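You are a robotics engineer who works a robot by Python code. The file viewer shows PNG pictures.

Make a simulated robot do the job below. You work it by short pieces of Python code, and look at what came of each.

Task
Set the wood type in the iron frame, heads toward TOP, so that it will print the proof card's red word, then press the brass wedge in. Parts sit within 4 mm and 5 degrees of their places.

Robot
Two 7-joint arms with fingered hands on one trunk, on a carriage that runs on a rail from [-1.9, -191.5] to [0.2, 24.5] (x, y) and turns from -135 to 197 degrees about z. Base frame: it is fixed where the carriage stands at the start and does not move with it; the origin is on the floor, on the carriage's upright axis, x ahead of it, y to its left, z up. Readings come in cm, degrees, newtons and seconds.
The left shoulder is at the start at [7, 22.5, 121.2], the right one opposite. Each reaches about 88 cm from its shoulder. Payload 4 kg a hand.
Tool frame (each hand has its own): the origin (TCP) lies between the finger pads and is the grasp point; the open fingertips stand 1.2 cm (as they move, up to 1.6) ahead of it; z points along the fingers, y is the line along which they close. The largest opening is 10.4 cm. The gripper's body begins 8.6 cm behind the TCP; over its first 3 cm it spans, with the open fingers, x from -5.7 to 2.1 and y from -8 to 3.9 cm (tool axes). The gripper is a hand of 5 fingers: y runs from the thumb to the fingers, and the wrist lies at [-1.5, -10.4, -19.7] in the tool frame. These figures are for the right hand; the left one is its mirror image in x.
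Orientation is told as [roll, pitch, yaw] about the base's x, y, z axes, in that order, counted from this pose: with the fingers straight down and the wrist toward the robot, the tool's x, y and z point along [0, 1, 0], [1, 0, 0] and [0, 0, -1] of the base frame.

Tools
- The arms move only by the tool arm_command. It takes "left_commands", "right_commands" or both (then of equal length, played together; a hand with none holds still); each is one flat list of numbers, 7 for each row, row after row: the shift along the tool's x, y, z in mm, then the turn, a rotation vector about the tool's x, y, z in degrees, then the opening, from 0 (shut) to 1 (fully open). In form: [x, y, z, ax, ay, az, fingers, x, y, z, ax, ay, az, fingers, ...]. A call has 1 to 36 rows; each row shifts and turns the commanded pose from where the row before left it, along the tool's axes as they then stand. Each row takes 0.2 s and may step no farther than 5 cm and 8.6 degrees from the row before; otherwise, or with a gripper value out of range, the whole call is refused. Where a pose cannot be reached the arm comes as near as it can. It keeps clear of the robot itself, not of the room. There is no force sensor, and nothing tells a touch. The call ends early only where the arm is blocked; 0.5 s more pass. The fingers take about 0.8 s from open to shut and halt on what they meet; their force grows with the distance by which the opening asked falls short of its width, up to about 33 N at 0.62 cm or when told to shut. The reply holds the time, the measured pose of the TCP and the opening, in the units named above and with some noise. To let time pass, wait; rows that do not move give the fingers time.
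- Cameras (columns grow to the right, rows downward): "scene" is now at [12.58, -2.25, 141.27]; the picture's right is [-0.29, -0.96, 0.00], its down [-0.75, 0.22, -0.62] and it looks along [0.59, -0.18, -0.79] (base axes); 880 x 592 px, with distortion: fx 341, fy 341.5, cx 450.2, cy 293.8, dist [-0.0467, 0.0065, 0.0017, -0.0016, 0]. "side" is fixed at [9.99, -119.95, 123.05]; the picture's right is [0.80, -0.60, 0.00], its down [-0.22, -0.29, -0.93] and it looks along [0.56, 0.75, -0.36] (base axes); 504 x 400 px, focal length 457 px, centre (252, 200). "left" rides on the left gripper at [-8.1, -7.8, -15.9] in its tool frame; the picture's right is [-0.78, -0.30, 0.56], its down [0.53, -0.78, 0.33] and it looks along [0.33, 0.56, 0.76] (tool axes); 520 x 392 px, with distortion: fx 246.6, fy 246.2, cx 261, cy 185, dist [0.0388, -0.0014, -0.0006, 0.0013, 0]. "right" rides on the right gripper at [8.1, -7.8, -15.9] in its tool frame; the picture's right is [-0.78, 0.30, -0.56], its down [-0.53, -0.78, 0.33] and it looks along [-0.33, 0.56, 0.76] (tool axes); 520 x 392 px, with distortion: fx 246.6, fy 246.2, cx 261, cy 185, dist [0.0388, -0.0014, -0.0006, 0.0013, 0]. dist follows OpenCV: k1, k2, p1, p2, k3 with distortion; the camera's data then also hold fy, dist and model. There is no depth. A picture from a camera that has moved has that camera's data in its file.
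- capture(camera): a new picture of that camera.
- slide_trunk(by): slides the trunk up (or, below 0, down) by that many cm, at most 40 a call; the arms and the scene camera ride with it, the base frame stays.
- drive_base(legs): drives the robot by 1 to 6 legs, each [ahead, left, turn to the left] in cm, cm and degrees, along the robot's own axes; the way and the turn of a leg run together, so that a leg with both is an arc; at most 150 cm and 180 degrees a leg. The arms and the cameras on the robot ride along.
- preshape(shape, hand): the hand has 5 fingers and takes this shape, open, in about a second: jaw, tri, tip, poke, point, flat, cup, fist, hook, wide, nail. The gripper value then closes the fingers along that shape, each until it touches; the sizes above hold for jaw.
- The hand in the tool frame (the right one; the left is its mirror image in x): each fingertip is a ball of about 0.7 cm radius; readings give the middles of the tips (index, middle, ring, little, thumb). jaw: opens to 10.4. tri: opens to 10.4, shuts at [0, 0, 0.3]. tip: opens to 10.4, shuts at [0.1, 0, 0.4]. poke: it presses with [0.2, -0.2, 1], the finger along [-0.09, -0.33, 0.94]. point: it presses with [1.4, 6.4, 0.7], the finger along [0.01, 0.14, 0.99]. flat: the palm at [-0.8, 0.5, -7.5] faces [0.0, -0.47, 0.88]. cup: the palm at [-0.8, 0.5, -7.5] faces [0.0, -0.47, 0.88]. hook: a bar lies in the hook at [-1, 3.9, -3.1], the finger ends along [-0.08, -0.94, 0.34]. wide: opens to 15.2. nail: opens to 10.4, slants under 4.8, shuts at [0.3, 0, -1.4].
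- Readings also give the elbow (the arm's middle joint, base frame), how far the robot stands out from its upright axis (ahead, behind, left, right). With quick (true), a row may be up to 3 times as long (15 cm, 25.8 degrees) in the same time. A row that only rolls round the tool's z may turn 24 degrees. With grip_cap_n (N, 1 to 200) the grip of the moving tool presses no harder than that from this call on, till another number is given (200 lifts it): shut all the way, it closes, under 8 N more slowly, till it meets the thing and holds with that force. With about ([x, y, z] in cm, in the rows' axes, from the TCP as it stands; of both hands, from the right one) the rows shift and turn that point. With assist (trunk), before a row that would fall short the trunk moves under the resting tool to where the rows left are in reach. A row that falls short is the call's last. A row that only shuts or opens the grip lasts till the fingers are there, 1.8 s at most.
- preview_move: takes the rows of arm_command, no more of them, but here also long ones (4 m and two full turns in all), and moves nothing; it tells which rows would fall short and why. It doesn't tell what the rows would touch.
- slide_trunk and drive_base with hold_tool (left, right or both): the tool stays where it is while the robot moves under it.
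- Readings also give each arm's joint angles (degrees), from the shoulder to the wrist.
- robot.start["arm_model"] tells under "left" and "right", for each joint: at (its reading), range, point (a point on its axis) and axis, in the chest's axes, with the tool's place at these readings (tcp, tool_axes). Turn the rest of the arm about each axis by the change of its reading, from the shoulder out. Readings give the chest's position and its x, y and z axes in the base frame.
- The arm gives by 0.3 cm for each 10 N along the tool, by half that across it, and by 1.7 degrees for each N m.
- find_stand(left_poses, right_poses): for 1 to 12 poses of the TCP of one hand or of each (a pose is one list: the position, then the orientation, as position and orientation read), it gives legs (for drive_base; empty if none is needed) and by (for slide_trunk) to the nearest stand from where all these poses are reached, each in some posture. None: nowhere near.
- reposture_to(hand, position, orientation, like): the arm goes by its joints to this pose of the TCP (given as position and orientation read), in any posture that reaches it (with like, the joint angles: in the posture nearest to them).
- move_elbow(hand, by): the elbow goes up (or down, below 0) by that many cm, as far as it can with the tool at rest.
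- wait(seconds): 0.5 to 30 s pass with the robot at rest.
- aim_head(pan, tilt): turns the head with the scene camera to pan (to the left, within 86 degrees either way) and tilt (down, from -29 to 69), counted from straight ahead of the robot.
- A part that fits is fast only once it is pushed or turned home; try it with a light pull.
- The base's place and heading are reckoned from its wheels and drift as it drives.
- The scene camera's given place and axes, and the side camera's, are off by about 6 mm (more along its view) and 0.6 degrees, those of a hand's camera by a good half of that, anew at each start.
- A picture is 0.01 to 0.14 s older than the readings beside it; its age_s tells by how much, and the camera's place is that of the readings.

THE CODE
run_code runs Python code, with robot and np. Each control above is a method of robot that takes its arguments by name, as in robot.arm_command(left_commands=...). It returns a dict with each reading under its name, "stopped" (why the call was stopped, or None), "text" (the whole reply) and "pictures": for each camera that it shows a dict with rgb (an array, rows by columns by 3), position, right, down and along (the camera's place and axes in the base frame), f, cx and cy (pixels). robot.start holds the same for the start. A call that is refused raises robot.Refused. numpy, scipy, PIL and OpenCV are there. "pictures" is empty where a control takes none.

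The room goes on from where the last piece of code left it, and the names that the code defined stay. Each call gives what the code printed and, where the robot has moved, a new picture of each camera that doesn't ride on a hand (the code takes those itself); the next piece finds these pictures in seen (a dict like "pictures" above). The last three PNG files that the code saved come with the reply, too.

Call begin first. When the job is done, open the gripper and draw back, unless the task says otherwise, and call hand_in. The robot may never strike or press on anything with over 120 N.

Request:
begin()

```text
The code runs in /workdir/runs/start0.
clock: 0.0
left_position: [62.48, -2.74, 108.13]
left_orientation: [0.0, 0.0, -0.1]
left_opening: 10.37
left_shape: jaw
left_fingertips: [[-0.71, 5.81, 0.29], [1.11, 5.88, 0.42], [2.79, 6.03, -0.1], [4.33, 5.75, -1.87], [0.06, -5.91, 0.18]]
left_joint angles: [83.0, 10.7, -69.0, 85.0, 46.1, -94.5, 64.3]
left_elbow: [40.69, 27.15, 117.86]
right_position: [44.47, -47.19, 102.82]
right_orientation: [-0.1, 0.0, 0.1]
right_opening: 10.39
right_shape: jaw
right_fingertips: [[0.58, 5.86, 0.3], [-1.13, 5.91, 0.39], [-2.84, 5.9, 0.0], [-4.3, 5.8, -1.91], [-0.01, -5.89, 0.18]]
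right_joint angles: [-14.1, 146.5, -33.8, 117.3, 61.3, 9.5, 73.5]
right_elbow: [15.51, -42.05, 147.85]
trunk travel left (down, up): [-70.7, 23.3]
robot x, y, heading: [0.2, 0.14, 0.1]
stands out: [70.1, 22.8, 46.6, 213.6]
chest position: [-0.03, -0.03, 121.26]
chest axes: [[1.0, 0.0, 0.0], [0.0, 1.0, 0.0], [0.0, 0.0, 1.0]]
head pan, tilt: [-16.6, 51.7]
at 0 s; pictures: scene, side
```

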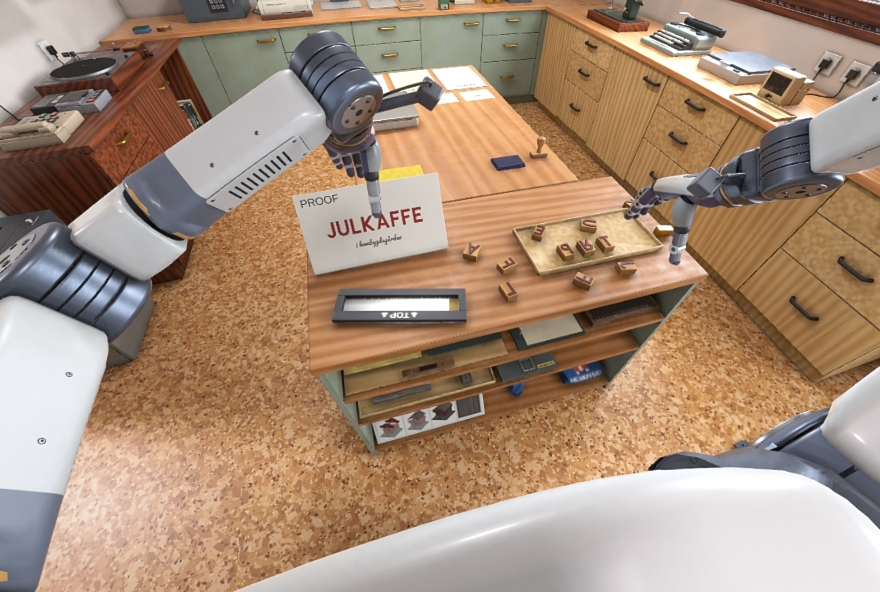

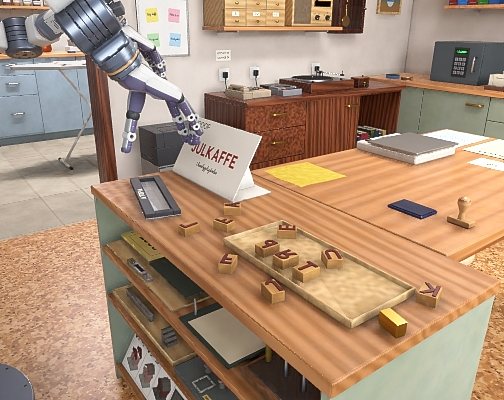

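```python
from PIL import Image
import cv2, json
print(robot.start.keys())
def save(p,name,box=None,s=1):
    im=Image.fromarray(p['rgb'])
    if box: im=im.crop(box)
    if s!=1: im=im.resize((int(im.width*s),int(im.height*s)),Image.LANCZOS)
    im.save(name)
P=robot.start['pictures']
for k,v in P.items(): print(k,{a:b for a,b in v.items() if a!='rgb'})
save(P['scene'],'a.png',(290,160,720,380),3)
l=robot.capture(camera='left'); r=robot.capture(camera='right')
print(l.keys())
save(l['pictures']['left'],'l.png',s=2); save(r['pictures']['right'],'r.png',s=2)
print(robot.start['arm_model'])
```

```text
dict_keys(['stopped', 'text', 'clock', 'left_position', 'left_orientation', 'left_opening', 'left_shape', 'left_fingertips', 'left_joint angles', 'left_elbow', 'right_position', 'right_orientation', 'right_opening', 'right_shape', 'right_fingertips', 'right_joint angles', 'right_elbow', 'trunk travel left (down, up)', 'robot x, y, heading', 'stands out', 'chest position', 'chest axes', 'head pan, tilt', 'pictures', 'arm_model'])
scene {'position': array([ 12.58,  -2.25, 141.27]), 'right': array([-0.2854, -0.9584,  0.    ]), 'down': array([-0.7524,  0.224 , -0.6194]), 'along': array([ 0.5937, -0.1768, -0.785 ]), 'f': 341.0, 'cx': 450.2, 'cy': 293.8, 'fy': 341.5, 'dist': array([-0.0467,  0.0065,  0.0017, -0.0016,  0.    ]), 'model': 'radial', 'age_s': 0.022}
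right {'position': array([ 36.99, -39.06, 118.58]), 'right': array([ 0.2957, -0.7748,  0.5588]), 'down': array([-0.7758, -0.5361, -0.3328]), 'along': array([ 0.5575, -0.3352, -0.7595]), 'f': 246.6, 'cx': 261.0, 'cy': 185.0, 'fy': 246.2, 'dist': array([ 0.0388, -0.0014, -0.0006,  0.0013,  0.    ]), 'model': 'radial', 'age_s': 0.026}
left {'position': array([ 54.63, -10.92, 123.92]), 'right': array([-0.2981, -0.7752, -0.557 ]), 'down': array([-0.7762,  0.5365, -0.3311]), 'along': array([ 0.5555,  0.3336, -0.7616]), 'f': 246.6, 'cx': 261.0, 'cy': 185.0, 'fy': 246.2, 'dist': array([ 0.0388, -0.0014, -0.0006,  0.0013,  0.    ]), 'model': 'radial', 'age_s': 0.046}
side {'position': array([   9.99, -119.95,  123.05]), 'right': array([ 0.8003, -0.5997,  0.    ]), 'down': array([-0.2162, -0.2885, -0.9328]), 'along': array([ 0.5593,  0.7465, -0.3605]), 'f': 457.4, 'cx': 252.0, 'cy': 200.0, 'age_s': 0.014}
dict_keys(['stopped', 'text', 'taken', 'pictures'])
{'left': {'at': [83.04, 10.67, -68.99, 85.01, 46.1, -94.52, 64.26], 'range': [[-66.0, 170.0], [-23.0, 147.0], [-147.0, 147.0], [2.0, 144.0], [-164.0, 164.0], [-115.0, 115.0], [-172.0, 172.0]], 'point': [[7.0, 15.5, 0.0], [7.0, 22.5, 0.0], [16.95, 24.39, -1.21], [40.59, 26.96, -3.38], [45.56, 18.29, -0.37], [52.07, -1.24, 6.67], [55.38, -1.24, 2.27]], 'axis': [[0.0, -1.0, 0.0], [0.1212, 0.0, 0.9926], [-0.9755, -0.1852, 0.1191], [-0.0473, -0.3523, -0.9347], [-0.2991, 0.8978, -0.3233], [-0.7195, -0.4347, -0.5416], [-0.6013, -0.0002, 0.799]], 'slides': [False, False, False, False, False, False, False], 'tcp': [62.5, -2.74, -13.06], 'tool_axes': [[-0.0006, 1.0, -0.0001], [1.0, 0.0006, -0.0007], [-0.0007, -0.0001, -1.0]]}, 'right': {'at': [-14.14, 146.51, -33.81, 117.33, 61.28, 9.55, 73.52], 'range': [[-66.0, 170.0], [-23.0, 147.0], [-147.0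, 147.0], [2.0, 144.0], [-164.0, 164.0], [-115.0, 115.0], [-172.0, 172.0]], 'point': [[7.0, -15.5, 0.0], [7.0, -22.5, 0.0], [9.08, -28.13, 8.25], [15.39, -42.19, 26.49], [22.11, -45.23, 19.11], [34.2, -48.68, 1.35], [37.51, -48.68, -3.04]], 'axis': [[0.0, -1.0, 0.0], [-0.9697, 0.0, 0.2443], [0.2037, -0.5519, 0.8087], [0.6516, 0.6929, 0.3087], [0.5556, -0.1589, -0.8161], [0.766, -0.2838, 0.5767], [0.6015, 0.0002, -0.7989]], 'slides': [False, False, False, False, False, False, False], 'tcp': [44.63, -47.18, -18.37], 'tool_axes': [[0.0, 1.0, 0.0002], [1.0, 0.0, -0.0004], [-0.0004, 0.0002, -1.0]]}}
at 0 s; pictures: a.png, l.png, r.png
```

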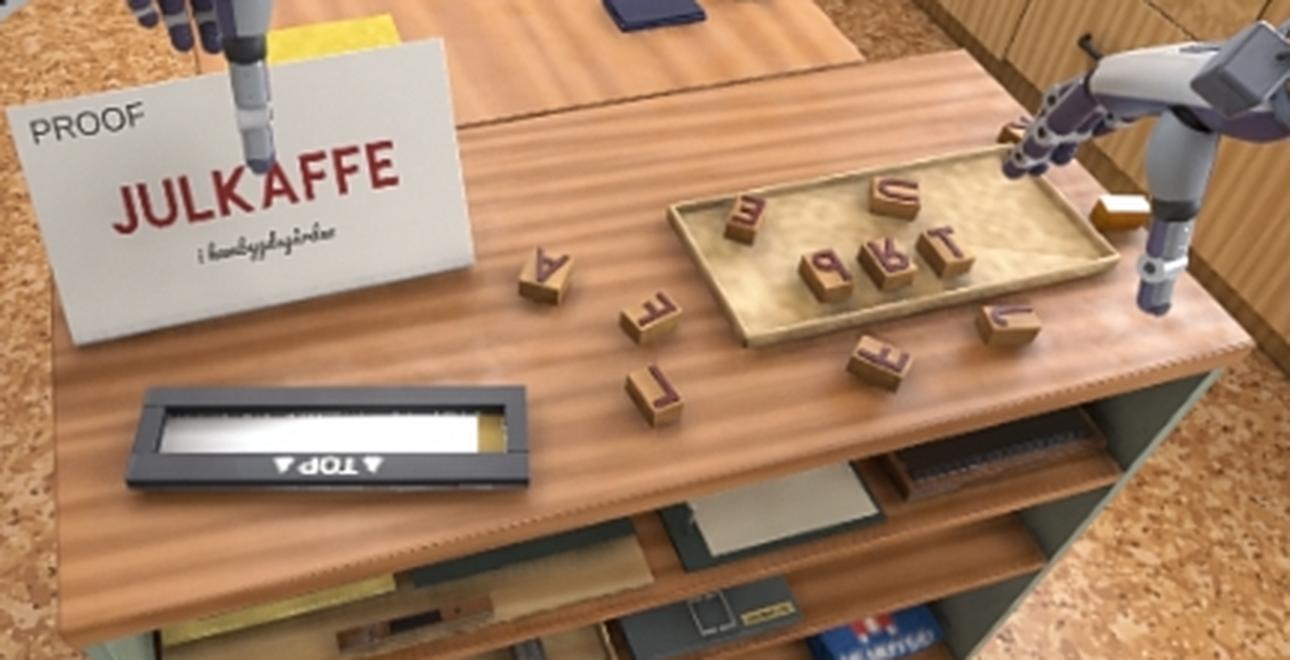

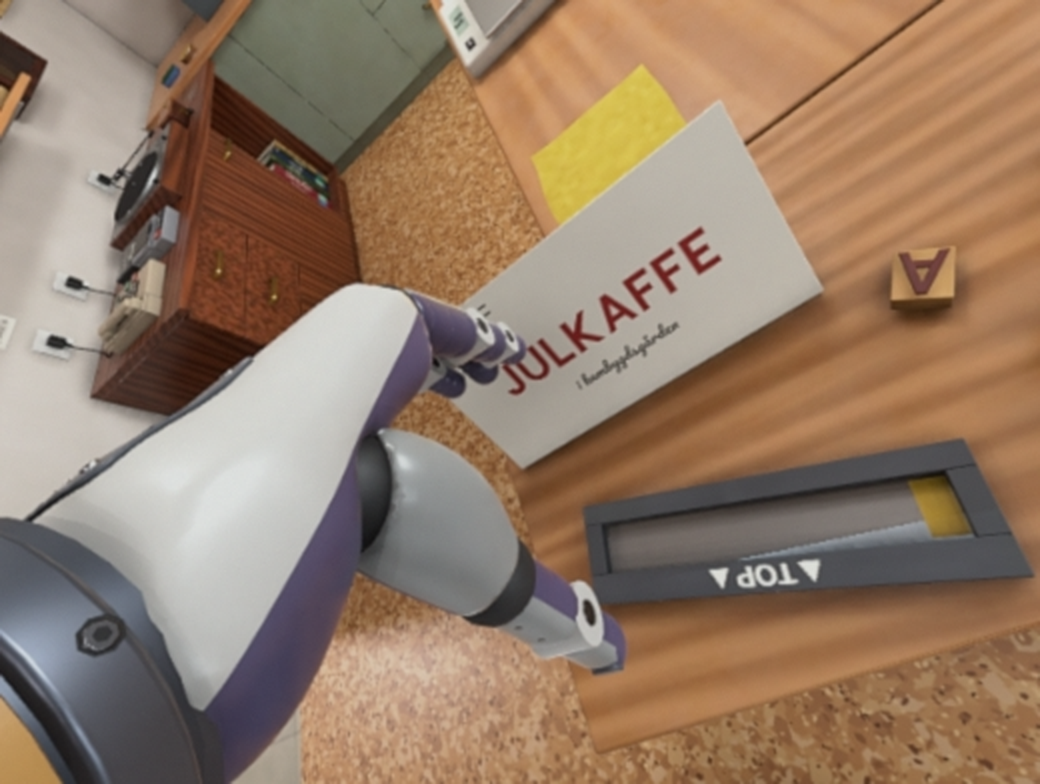

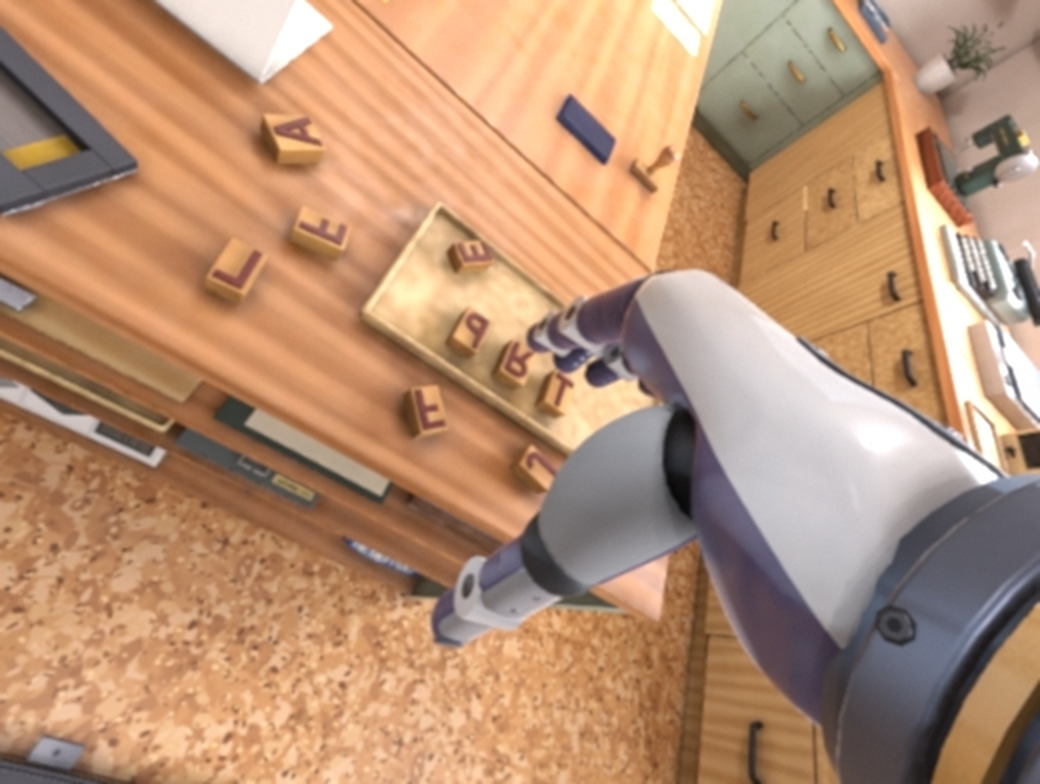

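```python
from scipy.spatial.transform import Rotation as Rot
def Kd(p):
    return np.array([[p['f'],0,p['cx']],[0,p.get('fy',p['f']),p['cy']],[0,0,1.]]), np.array(p.get('dist',np.zeros(5)),float)
def Rc(p): return np.array([p['right'],p['down'],p['along']],float).T
def ray(p,uv):
    K,d=Kd(p)
    n=cv2.undistortPointsIter(np.array([[uv]],float),K,d,None,None,(3,50,1e-9))[0,0]
    v=Rc(p)@np.array([n[0],n[1],1]); return np.array(p['position'],float),v/np.linalg.norm(v)
def onz(p,uv,z):
    o,v=ray(p,uv); return o+v*(z-o[2])/v[2]
def proj(p,X):
    X=np.array(X,float).reshape(-1,3); K,d=Kd(p)
    Y=(X-np.array(p['position']))@Rc(p)
    return cv2.projectPoints(Y,np.zeros(3),np.zeros(3),K,d)[0].reshape(-1,2)
def tri(obs):
    A=np.zeros((3,3));b=np.zeros(3);rs=[ray(p,uv) for p,uv in obs]
    for o,v in rs:
        M=np.eye(3)-np.outer(v,v);A+=M;b+=M@o
    X=np.linalg.solve(A,b)
    return X,[round(float(np.linalg.norm(np.cross(X-o,v))),2) for o,v in rs]
np.set_printoptions(precision=2,suppress=True,linewidth=150)
L0=l['pictures']['left'];R0=r['pictures']['right'];S0=P['scene'];D0=P['side']
sc=lambda u,v:(290+u/3-.33,160+v/3-.33)
h=lambda u,v:(u/2-.25,v/2-.25)
print('frame far right',tri([(S0,sc(526,386)),(L0,h(964,438)),(R0,h(136,162))]))
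print('frame far left',tri([(S0,sc(147,389)),(L0,h(585,507))]))
print('frame near right',tri([(S0,sc(529,482)),(L0,h(1033,573))]))
print('card br',tri([(S0,sc(474,264)),(L0,h(823,290)),(R0,h(263,82))]))
print('card bl',tri([(S0,sc(76,345)),(L0,h(525,467))]))
print('card tr',tri([(S0,sc(442,39)),(L0,h(720,101))]))
print('table nl',tri([(S0,sc(64,638)),(L0,h(600,750)),(D0,(91,186))]))
print('A',tri([(S0,sc(547,266)),(L0,h(924,270)),(R0,h(297,130))]))
print('L',tri([(S0,sc(655,385)),(D0,(189,224)),(R0,h(238,264))]))
save(D0,'a.png',(110,150,470,370),3.5)
```

```text
frame far right (array([ 61.73, -20.54,  77.7 ]), [0.39, 0.16, 0.53])
frame far left (array([70.12,  8.74, 77.04]), [0.17, 0.17])
frame near right (array([ 53.14, -18.15,  76.53]), [0.06, 0.06])
card br (array([ 77.69, -20.89,  76.52]), [0.5, 0.23, 0.72])
card bl (array([78.11, 14.51, 75.65]), [0.12, 0.12])
card tr (array([ 88.03, -21.13,  92.59]), [0.1, 0.1])
table nl (array([50.68, 16.7 , 75.75]), [0.19, 0.7, 0.57])
A (array([ 73.64, -26.37,  78.55]), [0.51, 0.1, 0.61])
L (array([ 58.55, -30.27,  78.05]), [0.35, 0.33, 0.66])
at 0 s; pictures: a.png
```

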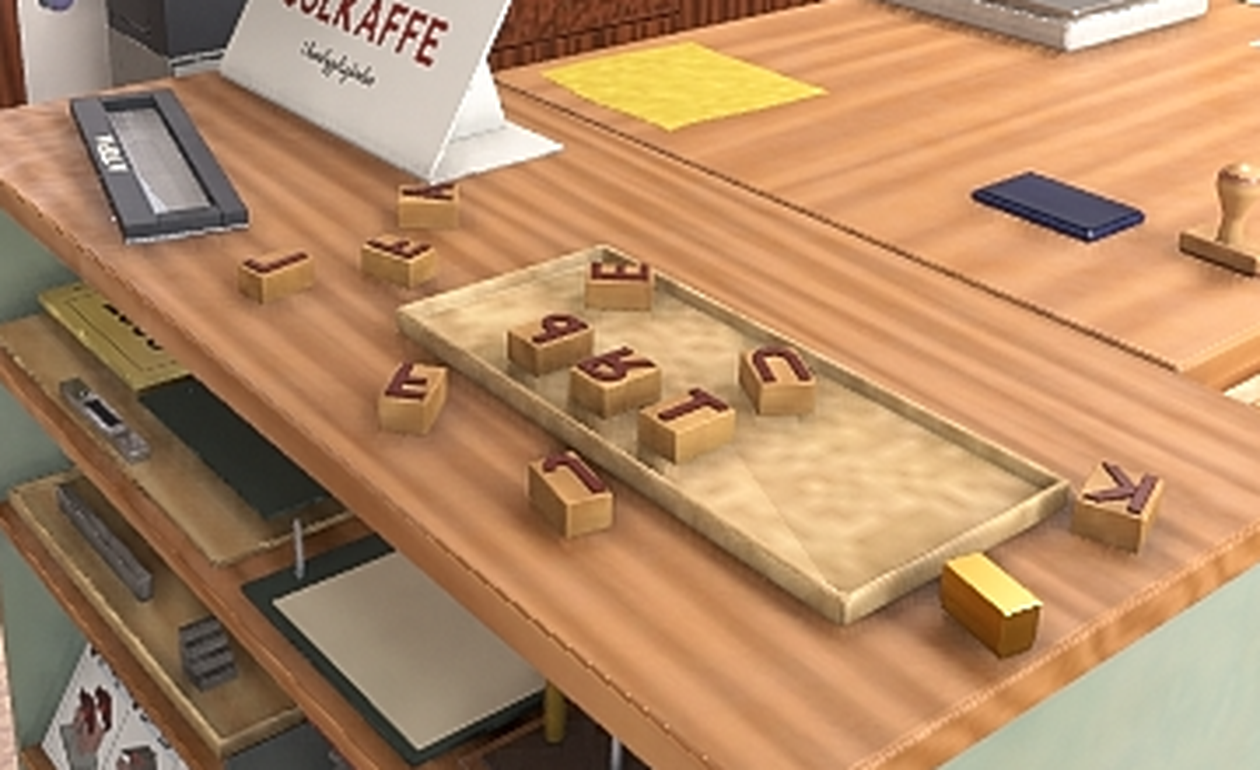

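```python
sd=lambda u,v:(110+u/3.5-.36,150+v/3.5-.36)
for n,a,b in [('A',(547,266),(430,190)),('F1',(655,308),(398,246)),('L',(655,385),(275,260)),('E',(748,210),(620,268)),('U',(898,188),(778,364)),('P',(828,263),(555,327)),('R',(888,254),(617,364)),('T',(944,241),(692,405)),('F2',(882,352),(412,378)),('J',(1010,314),(575,470)),('W',(1122,203),(992,580))]:
    print(n,tri([(S0,sc(*a)),(D0,sd(*b))]), onz(S0,sc(*a),78.2))
print('K',onz(D0,sd(1120,488),78.2))
for uv in [(670,208),(745,338),(1118,258)]: print(onz(S0,sc(*uv),77))
for uv in [(64,638),(1255,345),(965,50)]: print('table',onz(S0,sc(*uv),75.7))
R00=np.array([[0,1,0],[1,0,0],[0,0,-1.]]).T
def o2R(o): return Rot.from_euler('xyz',o,degrees=True).as_matrix()@R00
def R2o(R): return Rot.from_matrix(R@R00.T).as_euler('xyz',degrees=True)
ST=dict(robot.start)
def upd(r):
    for k,v in r.items():
        if k not in('pictures','text'): ST[k]=v
    if r.get('stopped'): print('STOPPED',r['stopped'])
    return r
def pose(hand): return np.array(ST[hand+'_position'],float),o2R(ST[hand+'_orientation'])
for hand,p in(('left',L0),('right',R0)):
    t,R=pose(hand); print(R.T@(p['position']-t), R.T@Rc(p))
```

```text
A (array([ 73.5 , -26.4 ,  78.16]), [0.14, 0.14]) [ 73.26 -26.32  78.2 ]
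F1 (array([ 65.95, -33.54,  78.11]), [0.02, 0.02]) [ 65.86 -33.49  78.2 ]
L (array([ 58.06, -30.26,  78.05]), [0.06, 0.06]) [ 58.03 -30.22  78.2 ]
E (array([ 74.98, -46.59,  78.53]), [0.21, 0.21]) [ 75.02 -46.68  78.2 ]
U (array([ 74.04, -62.08,  78.24]), [0.12, 0.12]) [ 73.92 -62.02  78.2 ]
P (array([ 66.52, -50.36,  78.34]), [0.03, 0.03]) [ 66.61 -50.45  78.2 ]
R (array([ 66.32, -56.36,  78.23]), [0.16, 0.16]) [ 66.13 -56.27  78.2 ]
T (array([ 66.61, -62.48,  78.07]), [0.22, 0.22]) [ 66.21 -62.18  78.2 ]
F2 (array([ 56.14, -49.86,  77.92]), [0.0, 0.0]) [ 55.94 -49.64  78.2 ]
J (array([ 57.3 , -63.34,  77.65]), [0.24, 0.24]) [ 56.63 -62.64  78.2 ]
W (array([ 66.82, -82.86,  77.71]), [0.23, 0.23]) [ 66.1 -82.   78.2]
K [ 78.49 -82.11  78.2 ]
[ 78.54 -40.51  77.  ]
[ 61.48 -40.07  77.  ]
[ 60.73 -77.95  77.  ]
table [50.5  16.75 75.7 ]
table [ 48.97 -84.32  75.7 ]
table [ 95.79 -85.14  75.7 ]
[ -8.19  -7.84 -15.79] [[-0.78  0.54  0.33]
 [-0.3  -0.78  0.55]
 [ 0.56  0.33  0.76]]
[  8.12  -7.47 -15.77] [[-0.78 -0.53 -0.33]
 [ 0.29 -0.78  0.56]
 [-0.56  0.33  0.76]]
at 0 s; pictures: none, as the robot has not moved
```

```python
import time
for i in range(5):
    r=upd(robot.wait(seconds=0.5)); print(r['right_position'],r['right_orientation'],r['left_position'],r['robot x, y, heading'])
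    p=robot.capture(camera='right')['pictures']['right'];print('   ',p['position'],p['along'].tolist())
def rows_to(t0,R0,t1,R1,g,ms=3.5,ma=7.0,n=None):
    rv=Rot.from_matrix(R0.T@R1).as_rotvec()
    if n is None: n=max(1,int(np.ceil(max(np.linalg.norm(t1-t0)/ms,np.degrees(np.linalg.norm(rv))/ma))))
    rows=[];R=R0.copy();dR=Rot.from_rotvec(rv/n).as_matrix()
    for i in range(n):
        rows.append(list(R.T@(t1-t0)/n*10)+list(np.degrees(rv/n))+[g]); R=R@dR
    return rows
flat=lambda rows:[float(x) for r in rows for x in r]
t,R=pose('left')
r=robot.preview_move(left_commands=flat(rows_to(t,R,np.array([45,35,108.]),o2R([0,0,0]),1)))
print(r['text'])
```

```text
[44.47, -47.19, 102.82] [-0.1, 0.0, 0.1] [62.48, -2.73, 108.13] [0.2, 0.14, 0.1]
    [ 36.98 -39.07 118.59] [0.5577, -0.3351, -0.7594]
[44.47, -47.19, 102.82] [-0.1, 0.0, 0.1] [62.48, -2.73, 108.13] [0.2, 0.14, 0.1]
    [ 36.98 -39.06 118.58] [0.5575, -0.3351, -0.7595]
[44.47, -47.19, 102.82] [-0.1, 0.0, 0.1] [62.47, -2.74, 108.13] [0.2, 0.14, 0.1]
    [ 36.98 -39.06 118.58] [0.5575, -0.3351, -0.7595]
[44.47, -47.19, 102.82] [-0.1, 0.0, 0.1] [62.47, -2.74, 108.13] [0.2, 0.14, 0.1]
    [ 36.98 -39.06 118.58] [0.5575, -0.3351, -0.7595]
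[44.47, -47.19, 102.82] [-0.1, 0.0, 0.1] [62.47, -2.74, 108.13] [0.2, 0.14, 0.1]
    [ 36.98 -39.06 118.58] [0.5575, -0.3352, -0.7595]
every row is in reach
left fingertips at the last pose, as now bent (base frame): [[50.7, 34.3, 107.8], [50.8, 36.0, 107.7], [50.9, 37.7, 108.1], [50.6, 39.2, 110.0], [39.0, 34.9, 107.9]]
at 3 s; pictures: scene, side
```

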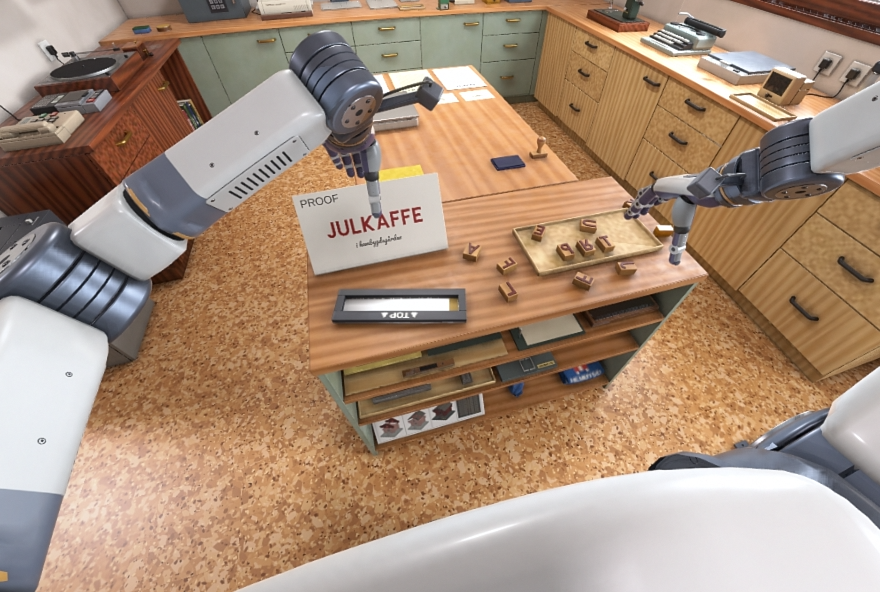

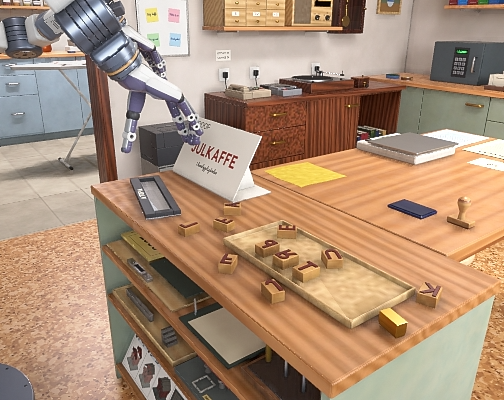

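```python
CMD={h_:pose(h_) for h_ in('left','right')}
GR={'left':1.0,'right':1.0}
def send(hand,rows,**kw):
    r=None
    for i in range(0,len(rows),36):
        r=upd(robot.arm_command(**{hand+'_commands':flat(rows[i:i+36])},**kw))
        if r.get('stopped'): break
    return r
def err(hand,t1,R1):
    t,R=pose(hand); return t-t1, np.degrees(Rot.from_matrix(R@R1.T).as_rotvec())
def plan(hand,wps,g=None,ms=3.5,ma=7.0):
    t,R=CMD[hand]; rows=[]
    g=GR[hand] if g is None else g
    for t1,R1 in wps:
        t1=np.array(t1,float); R1=R if R1 is None else (o2R(R1) if np.array(R1).shape==(3,) else R1)
        rows+=rows_to(t,R,t1,R1,g,ms,ma); t,R=t1,R1
    return rows,t,R
def prev(hand,wps,**kw):
    rows,t,R=plan(hand,wps,ms=30,ma=40)
    return robot.preview_move(**{hand+'_commands':flat(rows)})['text']
def go(hand,wps,g=None,ms=3.5,ma=7.0,quiet=False,**kw):
    rows,t,R=plan(hand,wps,g,ms,ma)
    r=send(hand,rows,**kw)
    if g is not None: GR[hand]=g
    CMD[hand]=(t,R)
    e=err(hand,t,R)
    if r.get('stopped') or np.linalg.norm(e[0])>1 or np.linalg.norm(e[1])>3:
        print('OFF',r['text']); CMD[hand]=pose(hand); raise RuntimeError('off')
    if not quiet: print(hand,'at',ST[hand+'_position'],ST[hand+'_orientation'],'err',e[0],e[1],'open',ST[hand+'_opening'],'q',ST[hand+'_joint angles'])
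    return r
def cap(c):
    p=robot.capture(camera=c)['pictures'][c]
    if c in('left','right'): p['tcp']=pose(c)
    p['base']=list(ST['robot x, y, heading'])
    return p
go('left',[([45,35,108],[0,0,0])])
t,R=pose('right'); HC_t=R.T@(R0['position']-t); HC_R=R.T@Rc(R0)
def campose(target,dist,yaw=0,tilt=0,az=0):
    # tool pose with camera looking at target; tilt from vertical toward azimuth az
    a=HC_R[:,2]; Rb=o2R([0,0,yaw]); a0=Rb@a
    d=np.array([np.sin(np.radians(tilt))*np.cos(np.radians(az)),np.sin(np.radians(tilt))*np.sin(np.radians(az)),-np.cos(np.radians(tilt))])
    ax=np.cross(a0,d); ang=np.arctan2(np.linalg.norm(ax),a0@d)
    Rt=Rot.from_rotvec(ax/np.linalg.norm(ax)*ang).as_matrix()@Rb
    c=np.array(target)-d*dist
    return c-Rt@HC_t,Rt
for yaw in(0,30,60):
    t1,R1=campose([61,-5,76],28,yaw); print(t1,R2o(R1)); print(prev('right',[(t1,R1)]))
```

```text
left at [44.82, 35.09, 108.2] [-0.1, 0.0, -0.1] err [-0.18  0.09  0.2 ] [-0.1  0.  -0.1] open 10.36 q [63.4, 87.8, -49.1, 130.2, 73.4, -74.2, 43.9]
[57.49 -6.54 85.14] [23.78 33.84  7.33]
right hand would fall short: row 1, 2 (row 1: joint 2, 7 at its end (1 is at the shoulder); short by 10.6 cm and 9.0 degrees; another posture of the arm reaches the last pose; with assist the robot looks for a place from which the rows are in reach)
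right fingertips at the last pose, as now bent (base frame): [[62.4, -5.2, 82.0], [62.2, -6.8, 81.3], [62.3, -8.5, 81.0], [63.0, -10.6, 82.1], [52.7, -7.1, 88.4]]
[58.73 -8.09 85.14] [23.78 33.84 37.33]
right hand would fall short: row 1, 2 (row 1: joint 2, 7 at its end (1 is at the shoulder); short by 4.5 cm and 5.0 degrees; another posture of the arm reaches the last pose; with assist the robot looks for a place from which the rows are in reach)
right fingertips at the last pose, as now bent (base frame): [[62.4, -4.6, 82.0], [63.0, -6.0, 81.3], [63.9, -7.5, 81.0], [65.6, -8.9, 82.1], [54.9, -11.0, 88.4]]
[60.58 -8.81 85.14] [23.78 33.84 67.33]
right hand would fall short: row 2 (row 2: joint 1, 2 at its end (1 is at the shoulder); short by 16.0 cm and 25.0 degrees; another posture of the arm reaches the last pose; with assist the robot looks for a place from which the rows are in reach)
right fingertips at the last pose, as now bent (base frame): [[62.0, -4.1, 82.0], [63.3, -5.0, 81.3], [64.8, -5.8, 81.0], [67.0, -6.2, 82.1], [58.8, -13.4, 88.4]]
at 5 s; pictures: scene, side
```

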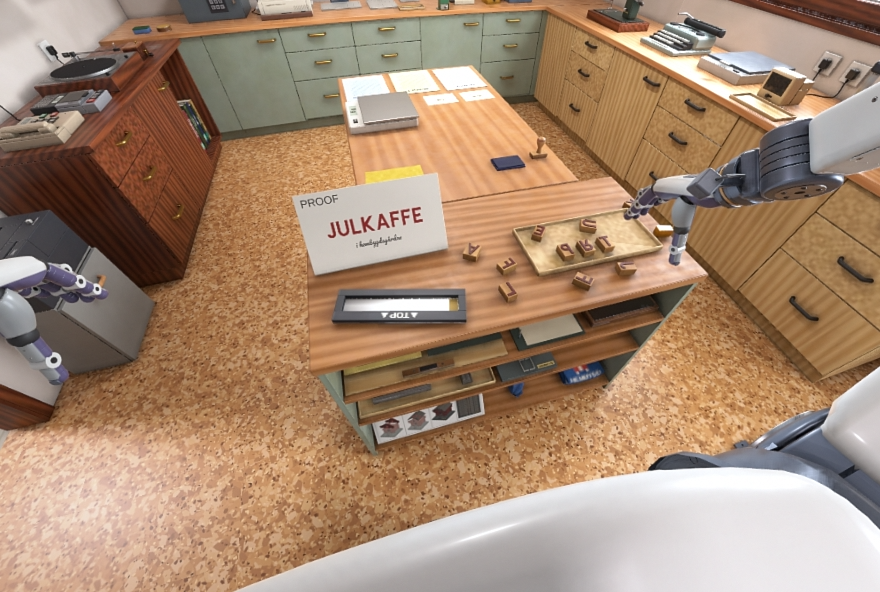

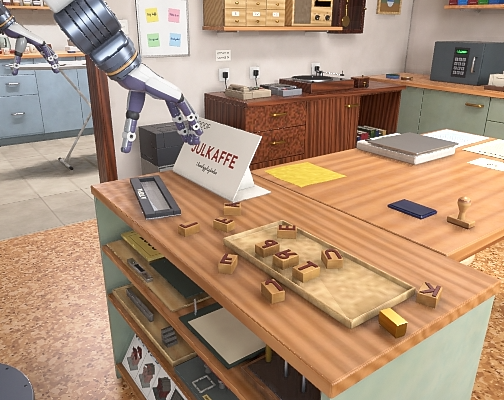

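```python
from scipy.optimize import least_squares
AM=robot.start['arm_model']
def fk(hand,q,chest=None,full=False):
    m=AM[hand]; R=np.eye(3);t=np.zeros(3);pts=[];axs=[]
    for i in range(7):
        a=np.array(m['axis'][i]);a=a/np.linalg.norm(a);p=np.array(m['point'][i])
        pts.append(R@p+t);axs.append(R@a)
        Ri=cv2.Rodrigues(a*np.radians(q[i]-m['at'][i]))[0]
        t=R@(p-Ri@p)+t;R=R@Ri
    tt=R@np.array(m['tcp'])+t;RR=R@np.array(m['tool_axes']).T
    if chest is None: chest=(np.array(ST['chest position']),np.array(ST['chest axes']).T)
    c,C=chest
    if full: return C@tt+c,C@RR,np.array(pts)@C.T+c,np.array(axs)@C.T
    return C@tt+c,C@RR
print(fk('left',ST['left_joint angles']),pose('left'))
def ik(hand,t,R,q0,chest=None,it=60,center=0.02):
    rg=np.array(AM[hand]['range']);q=np.array(q0,float);mid=rg.mean(1);hw=(rg[:,1]-rg[:,0])/2
    for k in range(it):
        tt,RR,p,a=fk(hand,q,chest,True)
        e=np.r_[t-tt,20*cv2.Rodrigues(R@RR.T)[0].ravel()]
        J=np.vstack([np.cross(a,tt-p).T,20*a.T])
        Ji=J.T@np.linalg.inv(J@J.T+4*np.eye(6))
        dq=Ji@e
        if k<it-12:
            u=(q-mid)/hw
            dq+=(np.eye(7)-np.linalg.pinv(J)@J)@(-0.15*u**5)
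        dq*=min(1,0.4/np.abs(dq).max())
        q=np.clip(q+np.degrees(dq),rg[:,0],rg[:,1])
    tt,RR=fk(hand,q,chest)
    e=np.r_[t-tt,20*cv2.Rodrigues(R@RR.T)[0].ravel()]
    return q,np.linalg.norm(e),np.min(np.minimum(q-rg[:,0],rg[:,1]-q))
rng=np.random.default_rng(0)
def iks(hand,t,R,n=12,chest=None):
    rg=np.array(AM[hand]['range']);out=[]
    for i in range(n):
        q,e,m=ik(hand,np.array(t,float),R,rng.uniform(rg[:,0],rg[:,1])*0.8,chest)
        if e<0.1 and not any(np.abs(q-o[0]).max()<25 for o in out): out.append((q,m,fk(hand,q,chest,True)[2][3]))
    return sorted(out,key=lambda o:-o[1])
t0=time.time()
for o in iks('right',[61,-5,78],o2R([0,0,-16]),30): print(o)
print(time.time()-t0)
for yaw in range(-180,180,30):
    print(yaw,[(o[0].round().astype(int).tolist(),round(o[1])) for o in iks('right',[62,-35,78],o2R([0,0,yaw]),14)[:3]])
```

```text
(array([ 44.87,  35.04, 108.21]), array([[ 0.,  1., -0.],
       [ 1., -0., -0.],
       [-0., -0., -1.]])) (array([ 44.82,  35.09, 108.2 ]), array([[ 0.,  1., -0.],
       [ 1., -0., -0.],
       [-0., -0., -1.]]))
(array([ 62.59,  17.87, -91.6 ,  80.41,  27.15, -74.26,  91.98]), np.float64(40.73729003862772), array([ 36.29, -31.03, 106.1 ]))
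(array([  76.13,   15.13, -112.07,   80.43, -141.1 ,   66.6 ,  -75.52]), np.float64(22.90432087298791), array([ 39.2 , -29.58, 112.61]))
(array([ 27.9 ,  -0.22, -34.41,  80.41, -12.79, -79.63,  50.19]), np.float64(22.782831984577033), array([ 24.41, -21.24,  92.06]))
(array([  22.64,  -10.24,  -20.77,   80.44,  156.13,   75.88, -141.45]), np.float64(7.872363737304937), array([ 21.61, -15.76,  91.29]))
1.0344469547271729
-180 []
-150 []
code6:28: RuntimeWarning: divide by zero encountered in scalar divide
  dq*=min(1,0.4/np.abs(dq).max())
-120 [([73, 21, -104, 39, -108, 94, -36], 21), ([53, -9, 37, 39, 111, 95, -75], 14), ([50, -2, 13, 39, -45, -102, 110], 13)]
-90 [([76, 31, -110, 63, -119, 84, -47], 31), ([37, -7, 17, 63, -52, -89, 77], 16), ([39, -11, 23, 63, 122, 86, -106], 12)]
-60 [([63, 42, -88, 77, 36, -79, 108], 36), ([29, 19, -19, 77, -9, -88, 71], 27), ([67, 42, -95, 77, -141, 77, -69], 23)]
-30 [([56, 50, -80, 84, 31, -61, 82], 54), ([29, 36, -32, 84, 14, -71, 56], 44), ([21, 13, 0, 84, -5, -73, 29], 36)]
0 [([54, 55, -78, 82, 45, -40, 45], 62), ([25, 39, -25, 82, 34, -57, 17], 58), ([60, 55, -87, 82, -134, 37, -131], 30)]
30 [([49, 53, -67, 72, 84, -37, -21], 70), ([28, 38, -20, 72, 60, -59, -30], 56), ([27, 15, 13, 72, 34, -77, -48], 38)]
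60 [([45, 42, -43, 55, -89, 64, 111], 51), ([43, 40, -38, 55, 87, -66, -69], 49), ([70, 48, -101, 55, -44, 46, 101], 46)]
90 [([65, 32, -78, 25, 120, -79, -109], 23), ([71, 9, 109, 25, 112, 90, 48], 23), ([59, 30, -51, 25, 95, -84, -107], 23)]
120 []
150 []
at 5 s; pictures: none, as the robot has not moved
```

```python
import warnings; warnings.filterwarnings('ignore')
t1=np.array([60,-38,96.]);R1=o2R([0,0,0])
q,e,m=ik('right',t1,R1,[54,55,-78,82,45,-40,45]);print(q,e,m)
r=upd(robot.reposture_to(hand='right',position=list(t1),orientation=[0,0,0],like=[float(x) for x in q]));print(r['text'])
CMD['right']=(t1,R1)
p=cap('right');save(p,'r.png',s=2)
for tg in([61,-5,76],[65,-30,76],[65,-52,76]):
  for yaw in(-30,0,30):
    t1,R1=campose(tg,28,yaw); print(tg,yaw,t1,R2o(R1),ik('right',t1,R1,ST['right_joint angles']))
```

```text
[ 65.68  67.82 -68.57  98.51  60.91 -58.3   34.73] 2.0097183471152322e-14 45.48515848002789
clock: 8.8
left_position: [44.88, 34.95, 108.2]
left_orientation: [0.0, 0.1, -0.1]
left_opening: 10.36
left_shape: jaw
left_fingertips: [[-0.71, 5.81, 0.29], [1.11, 5.88, 0.42], [2.79, 6.03, -0.1], [4.33, 5.75, -1.87], [0.06, -5.91, 0.18]]
left_joint angles: [64.2, 87.6, -49.8, 130.3, 73.3, -74.4, 44.1]
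left_elbow: [10.12, 56.55, 121.08]
right_position: [60.07, -37.96, 96.06]
right_orientation: [-0.1, 0.0, 0.2]
right_opening: 10.39
right_shape: jaw
right_fingertips: [[0.58, 5.86, 0.3], [-1.13, 5.91, 0.39], [-2.84, 5.9, 0.0], [-4.3, 5.8, -1.91], [-0.01, -5.89, 0.18]]
right_joint angles: [63.2, 67.3, -65.3, 98.4, 60.4, -59.3, 33.9]
right_elbow: [20.77, -53.17, 115.08]
trunk travel left (down, up): [-70.7, 23.3]
robot x, y, heading: [0.2, 0.14, 0.1]
stands out: [67.6, 22.8, 63.3, 213.6]
chest position: [0.05, -0.0, 121.32]
chest axes: [[1.0, 0.0, 0.0], [0.0, 1.0, 0.0001], [0.0, -0.0001, 1.0]]
head pan, tilt: [-16.6, 51.7]
[61, -5, 76] -30 [57.19 -4.58 85.14] [ 23.78  33.84 -22.67] (array([ 58.41,  29.59, -70.36,  86.36,  62.57, -71.21,  88.45]), np.float64(1.5987211554602254e-14), np.float64(43.7930879808671))
[61, -5, 76] 0 [57.49 -6.54 85.14] [23.78 33.84  7.33] (array([ 62.83,  26.73, -71.95,  73.05,  78.11, -72.4 ,  47.37]), np.float64(1.6758116906701664e-14), np.float64(42.6045313842468))
[61, -5, 76] 30 [58.73 -8.09 85.14] [23.78 33.84 37.33] (array([ 68.12,  17.79, -74.81,  53.38,  87.89, -80.1 ,   7.83]), np.float64(6.365209823104904e-14), np.float64(34.900325223519815))
[65, -30, 76] -30 [ 61.19 -29.58  85.14] [ 23.78  33.84 -22.67] (array([ 57.72,  48.3 , -63.41,  70.39,  81.26, -68.14,  52.  ]), np.float64(1.464821375527116e-14), np.float64(46.856730365612506))
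[65, -30, 76] 0 [ 61.49 -31.54  85.14] [23.78 33.84  7.33] (array([ 64.52,  39.63, -66.41,  49.67,  90.2 , -77.59,  10.49]), np.float64(2.1316282072803006e-14), np.float64(37.40861049979911))
[65, -30, 76] 30 [ 62.73 -33.09  85.14] [23.78 33.84 37.33] (array([ 74.54,  18.34, -70.77,   6.95,  90.33, -87.79, -37.58]), np.float64(0.23180843485781497), np.float64(4.954711751696536))
[65, -52, 76] -30 [ 61.19 -51.58  85.14] [ 23.78  33.84 -22.67] (array([ 68.2 ,  40.89, -55.45,  13.89,  86.84, -76.42,   2.59]), np.float64(7.837901553749405e-13), np.float64(11.888717963241865))
[65, -52, 76] 0 [ 61.49 -53.54  85.14] [23.78 33.84  7.33] (array([ 66.67,  44.56, -56.01,  24.92,  85.2 , -81.8 , -18.7 ]), np.float64(4.221900310692511), np.float64(22.91831180523294))
[65, -52, 76] 30 [ 62.73 -55.09  85.14] [23.78 33.84 37.33] (array([ 70.54,  42.58, -64.6 ,  24.92,  85.47, -86.21, -44.93]), np.float64(7.1759047259493585), np.float64(22.918311805232943))
at 9 s; pictures: scene, side, r.png
```

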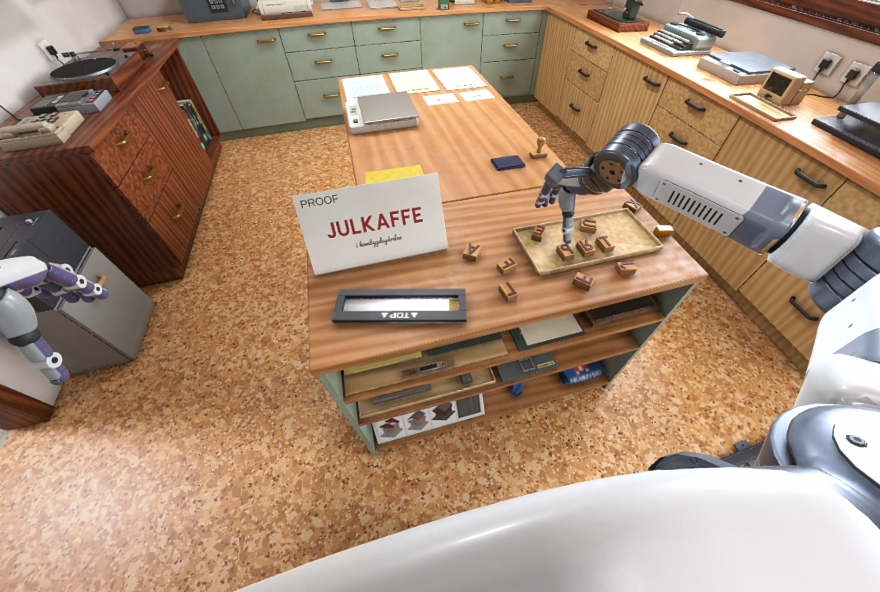

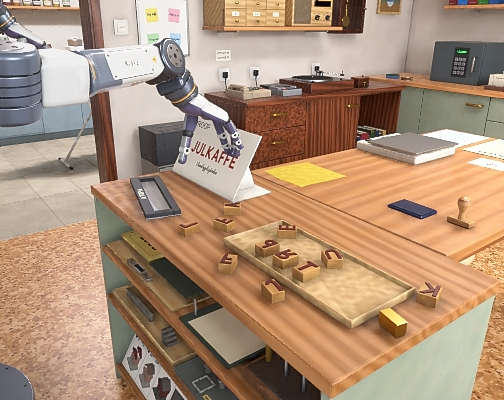

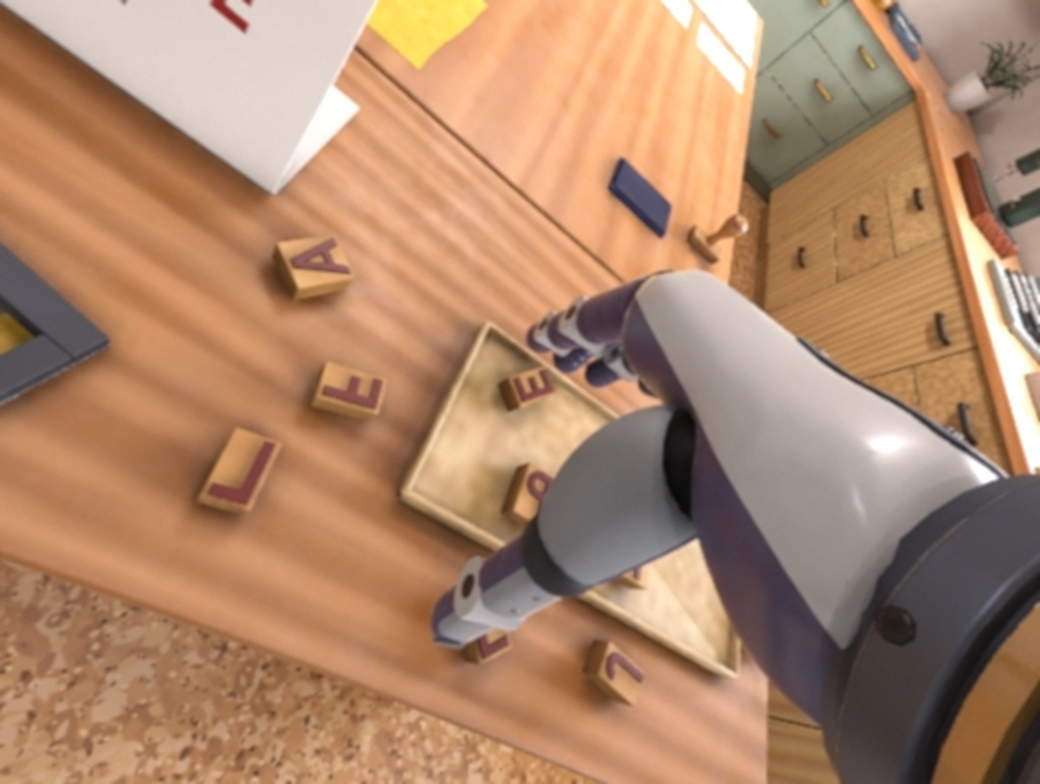

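```python
V={}
def ortho(p,c,z,w=20,hh=None,s=40,ang=0):
    # top view, picture up = direction ang (deg from +x), picture right = -y at ang 0
    hh=hh or w
    a=np.radians(ang);up=np.array([np.cos(a),np.sin(a),0]);rt=np.array([np.sin(a),-np.cos(a),0])
    W,H=int(w*s),int(hh*s)
    u,v=np.meshgrid((np.arange(W)-W/2)/s,(H/2-np.arange(H))/s)
    X=np.array([c[0],c[1],z])+u[...,None]*rt+v[...,None]*up
    Y=(X-np.array(p['position']))@Rc(p);K,d=Kd(p)
    x=Y[...,0]/Y[...,2];y=Y[...,1]/Y[...,2];r2=x*x+y*y
    f=1+d[0]*r2+d[1]*r2*r2
    xd=x*f+2*d[2]*x*y+d[3]*(r2+2*x*x);yd=y*f+d[2]*(r2+2*y*y)+2*d[3]*x*y
    return cv2.remap(p['rgb'],(xd*K[0,0]+K[0,2]).astype('f4'),(yd*K[1,1]+K[1,2]).astype('f4'),cv2.INTER_CUBIC)
def sv(a,name): Image.fromarray(a).save(name)
t1,R1=campose([64,-45,76],30,-30,15,-30);print(t1,R2o(R1),ik('right',t1,R1,ST['right_joint angles']))
go('right',[(t1,R1)]);V['t1']=cap('right');save(V['t1'],'a.png',s=2)
t1,R1=campose([63,-30,76],28,-30)
go('right',[(t1,R1)]);V['t2']=cap('right');save(V['t2'],'b.png',s=2)
t1,R1=campose([60,-10,76],28,-30)
go('right',[(t1,R1)]);V['f1']=cap('right');save(V['f1'],'c.png',s=2)
```

```text
[ 57.78 -43.38  85.87] [ 21.03  19.04 -21.15] (array([ 50.39,  65.87, -60.21,  77.81,  82.46, -54.81,  37.92]), np.float64(3.256115871121665e-14), np.float64(60.1865924883888))
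right at [57.62, -43.48, 86.04] [21.3, 19.1, -21.1] err [-0.16 -0.1   0.17] [ 0.26 -0.04 -0.04] open 10.39 q [52.1, 66.6, -62.9, 78.1, 83.8, -53.7, 37.9]
right at [59.28, -29.57, 84.98] [23.8, 33.9, -22.6] err [ 0.09  0.01 -0.16] [0.04 0.05 0.06] open 10.35 q [57.4, 51.8, -66.0, 75.8, 82.4, -66.2, 54.5]
right at [56.16, -9.49, 85.33] [23.8, 33.9, -22.5] err [-0.03  0.09  0.19] [0.04 0.05 0.16] open 10.35 q [59.1, 37.4, -72.2, 90.6, 66.4, -68.6, 86.1]
at 13 s; pictures: scene, side, a.png, b.png, c.png
```

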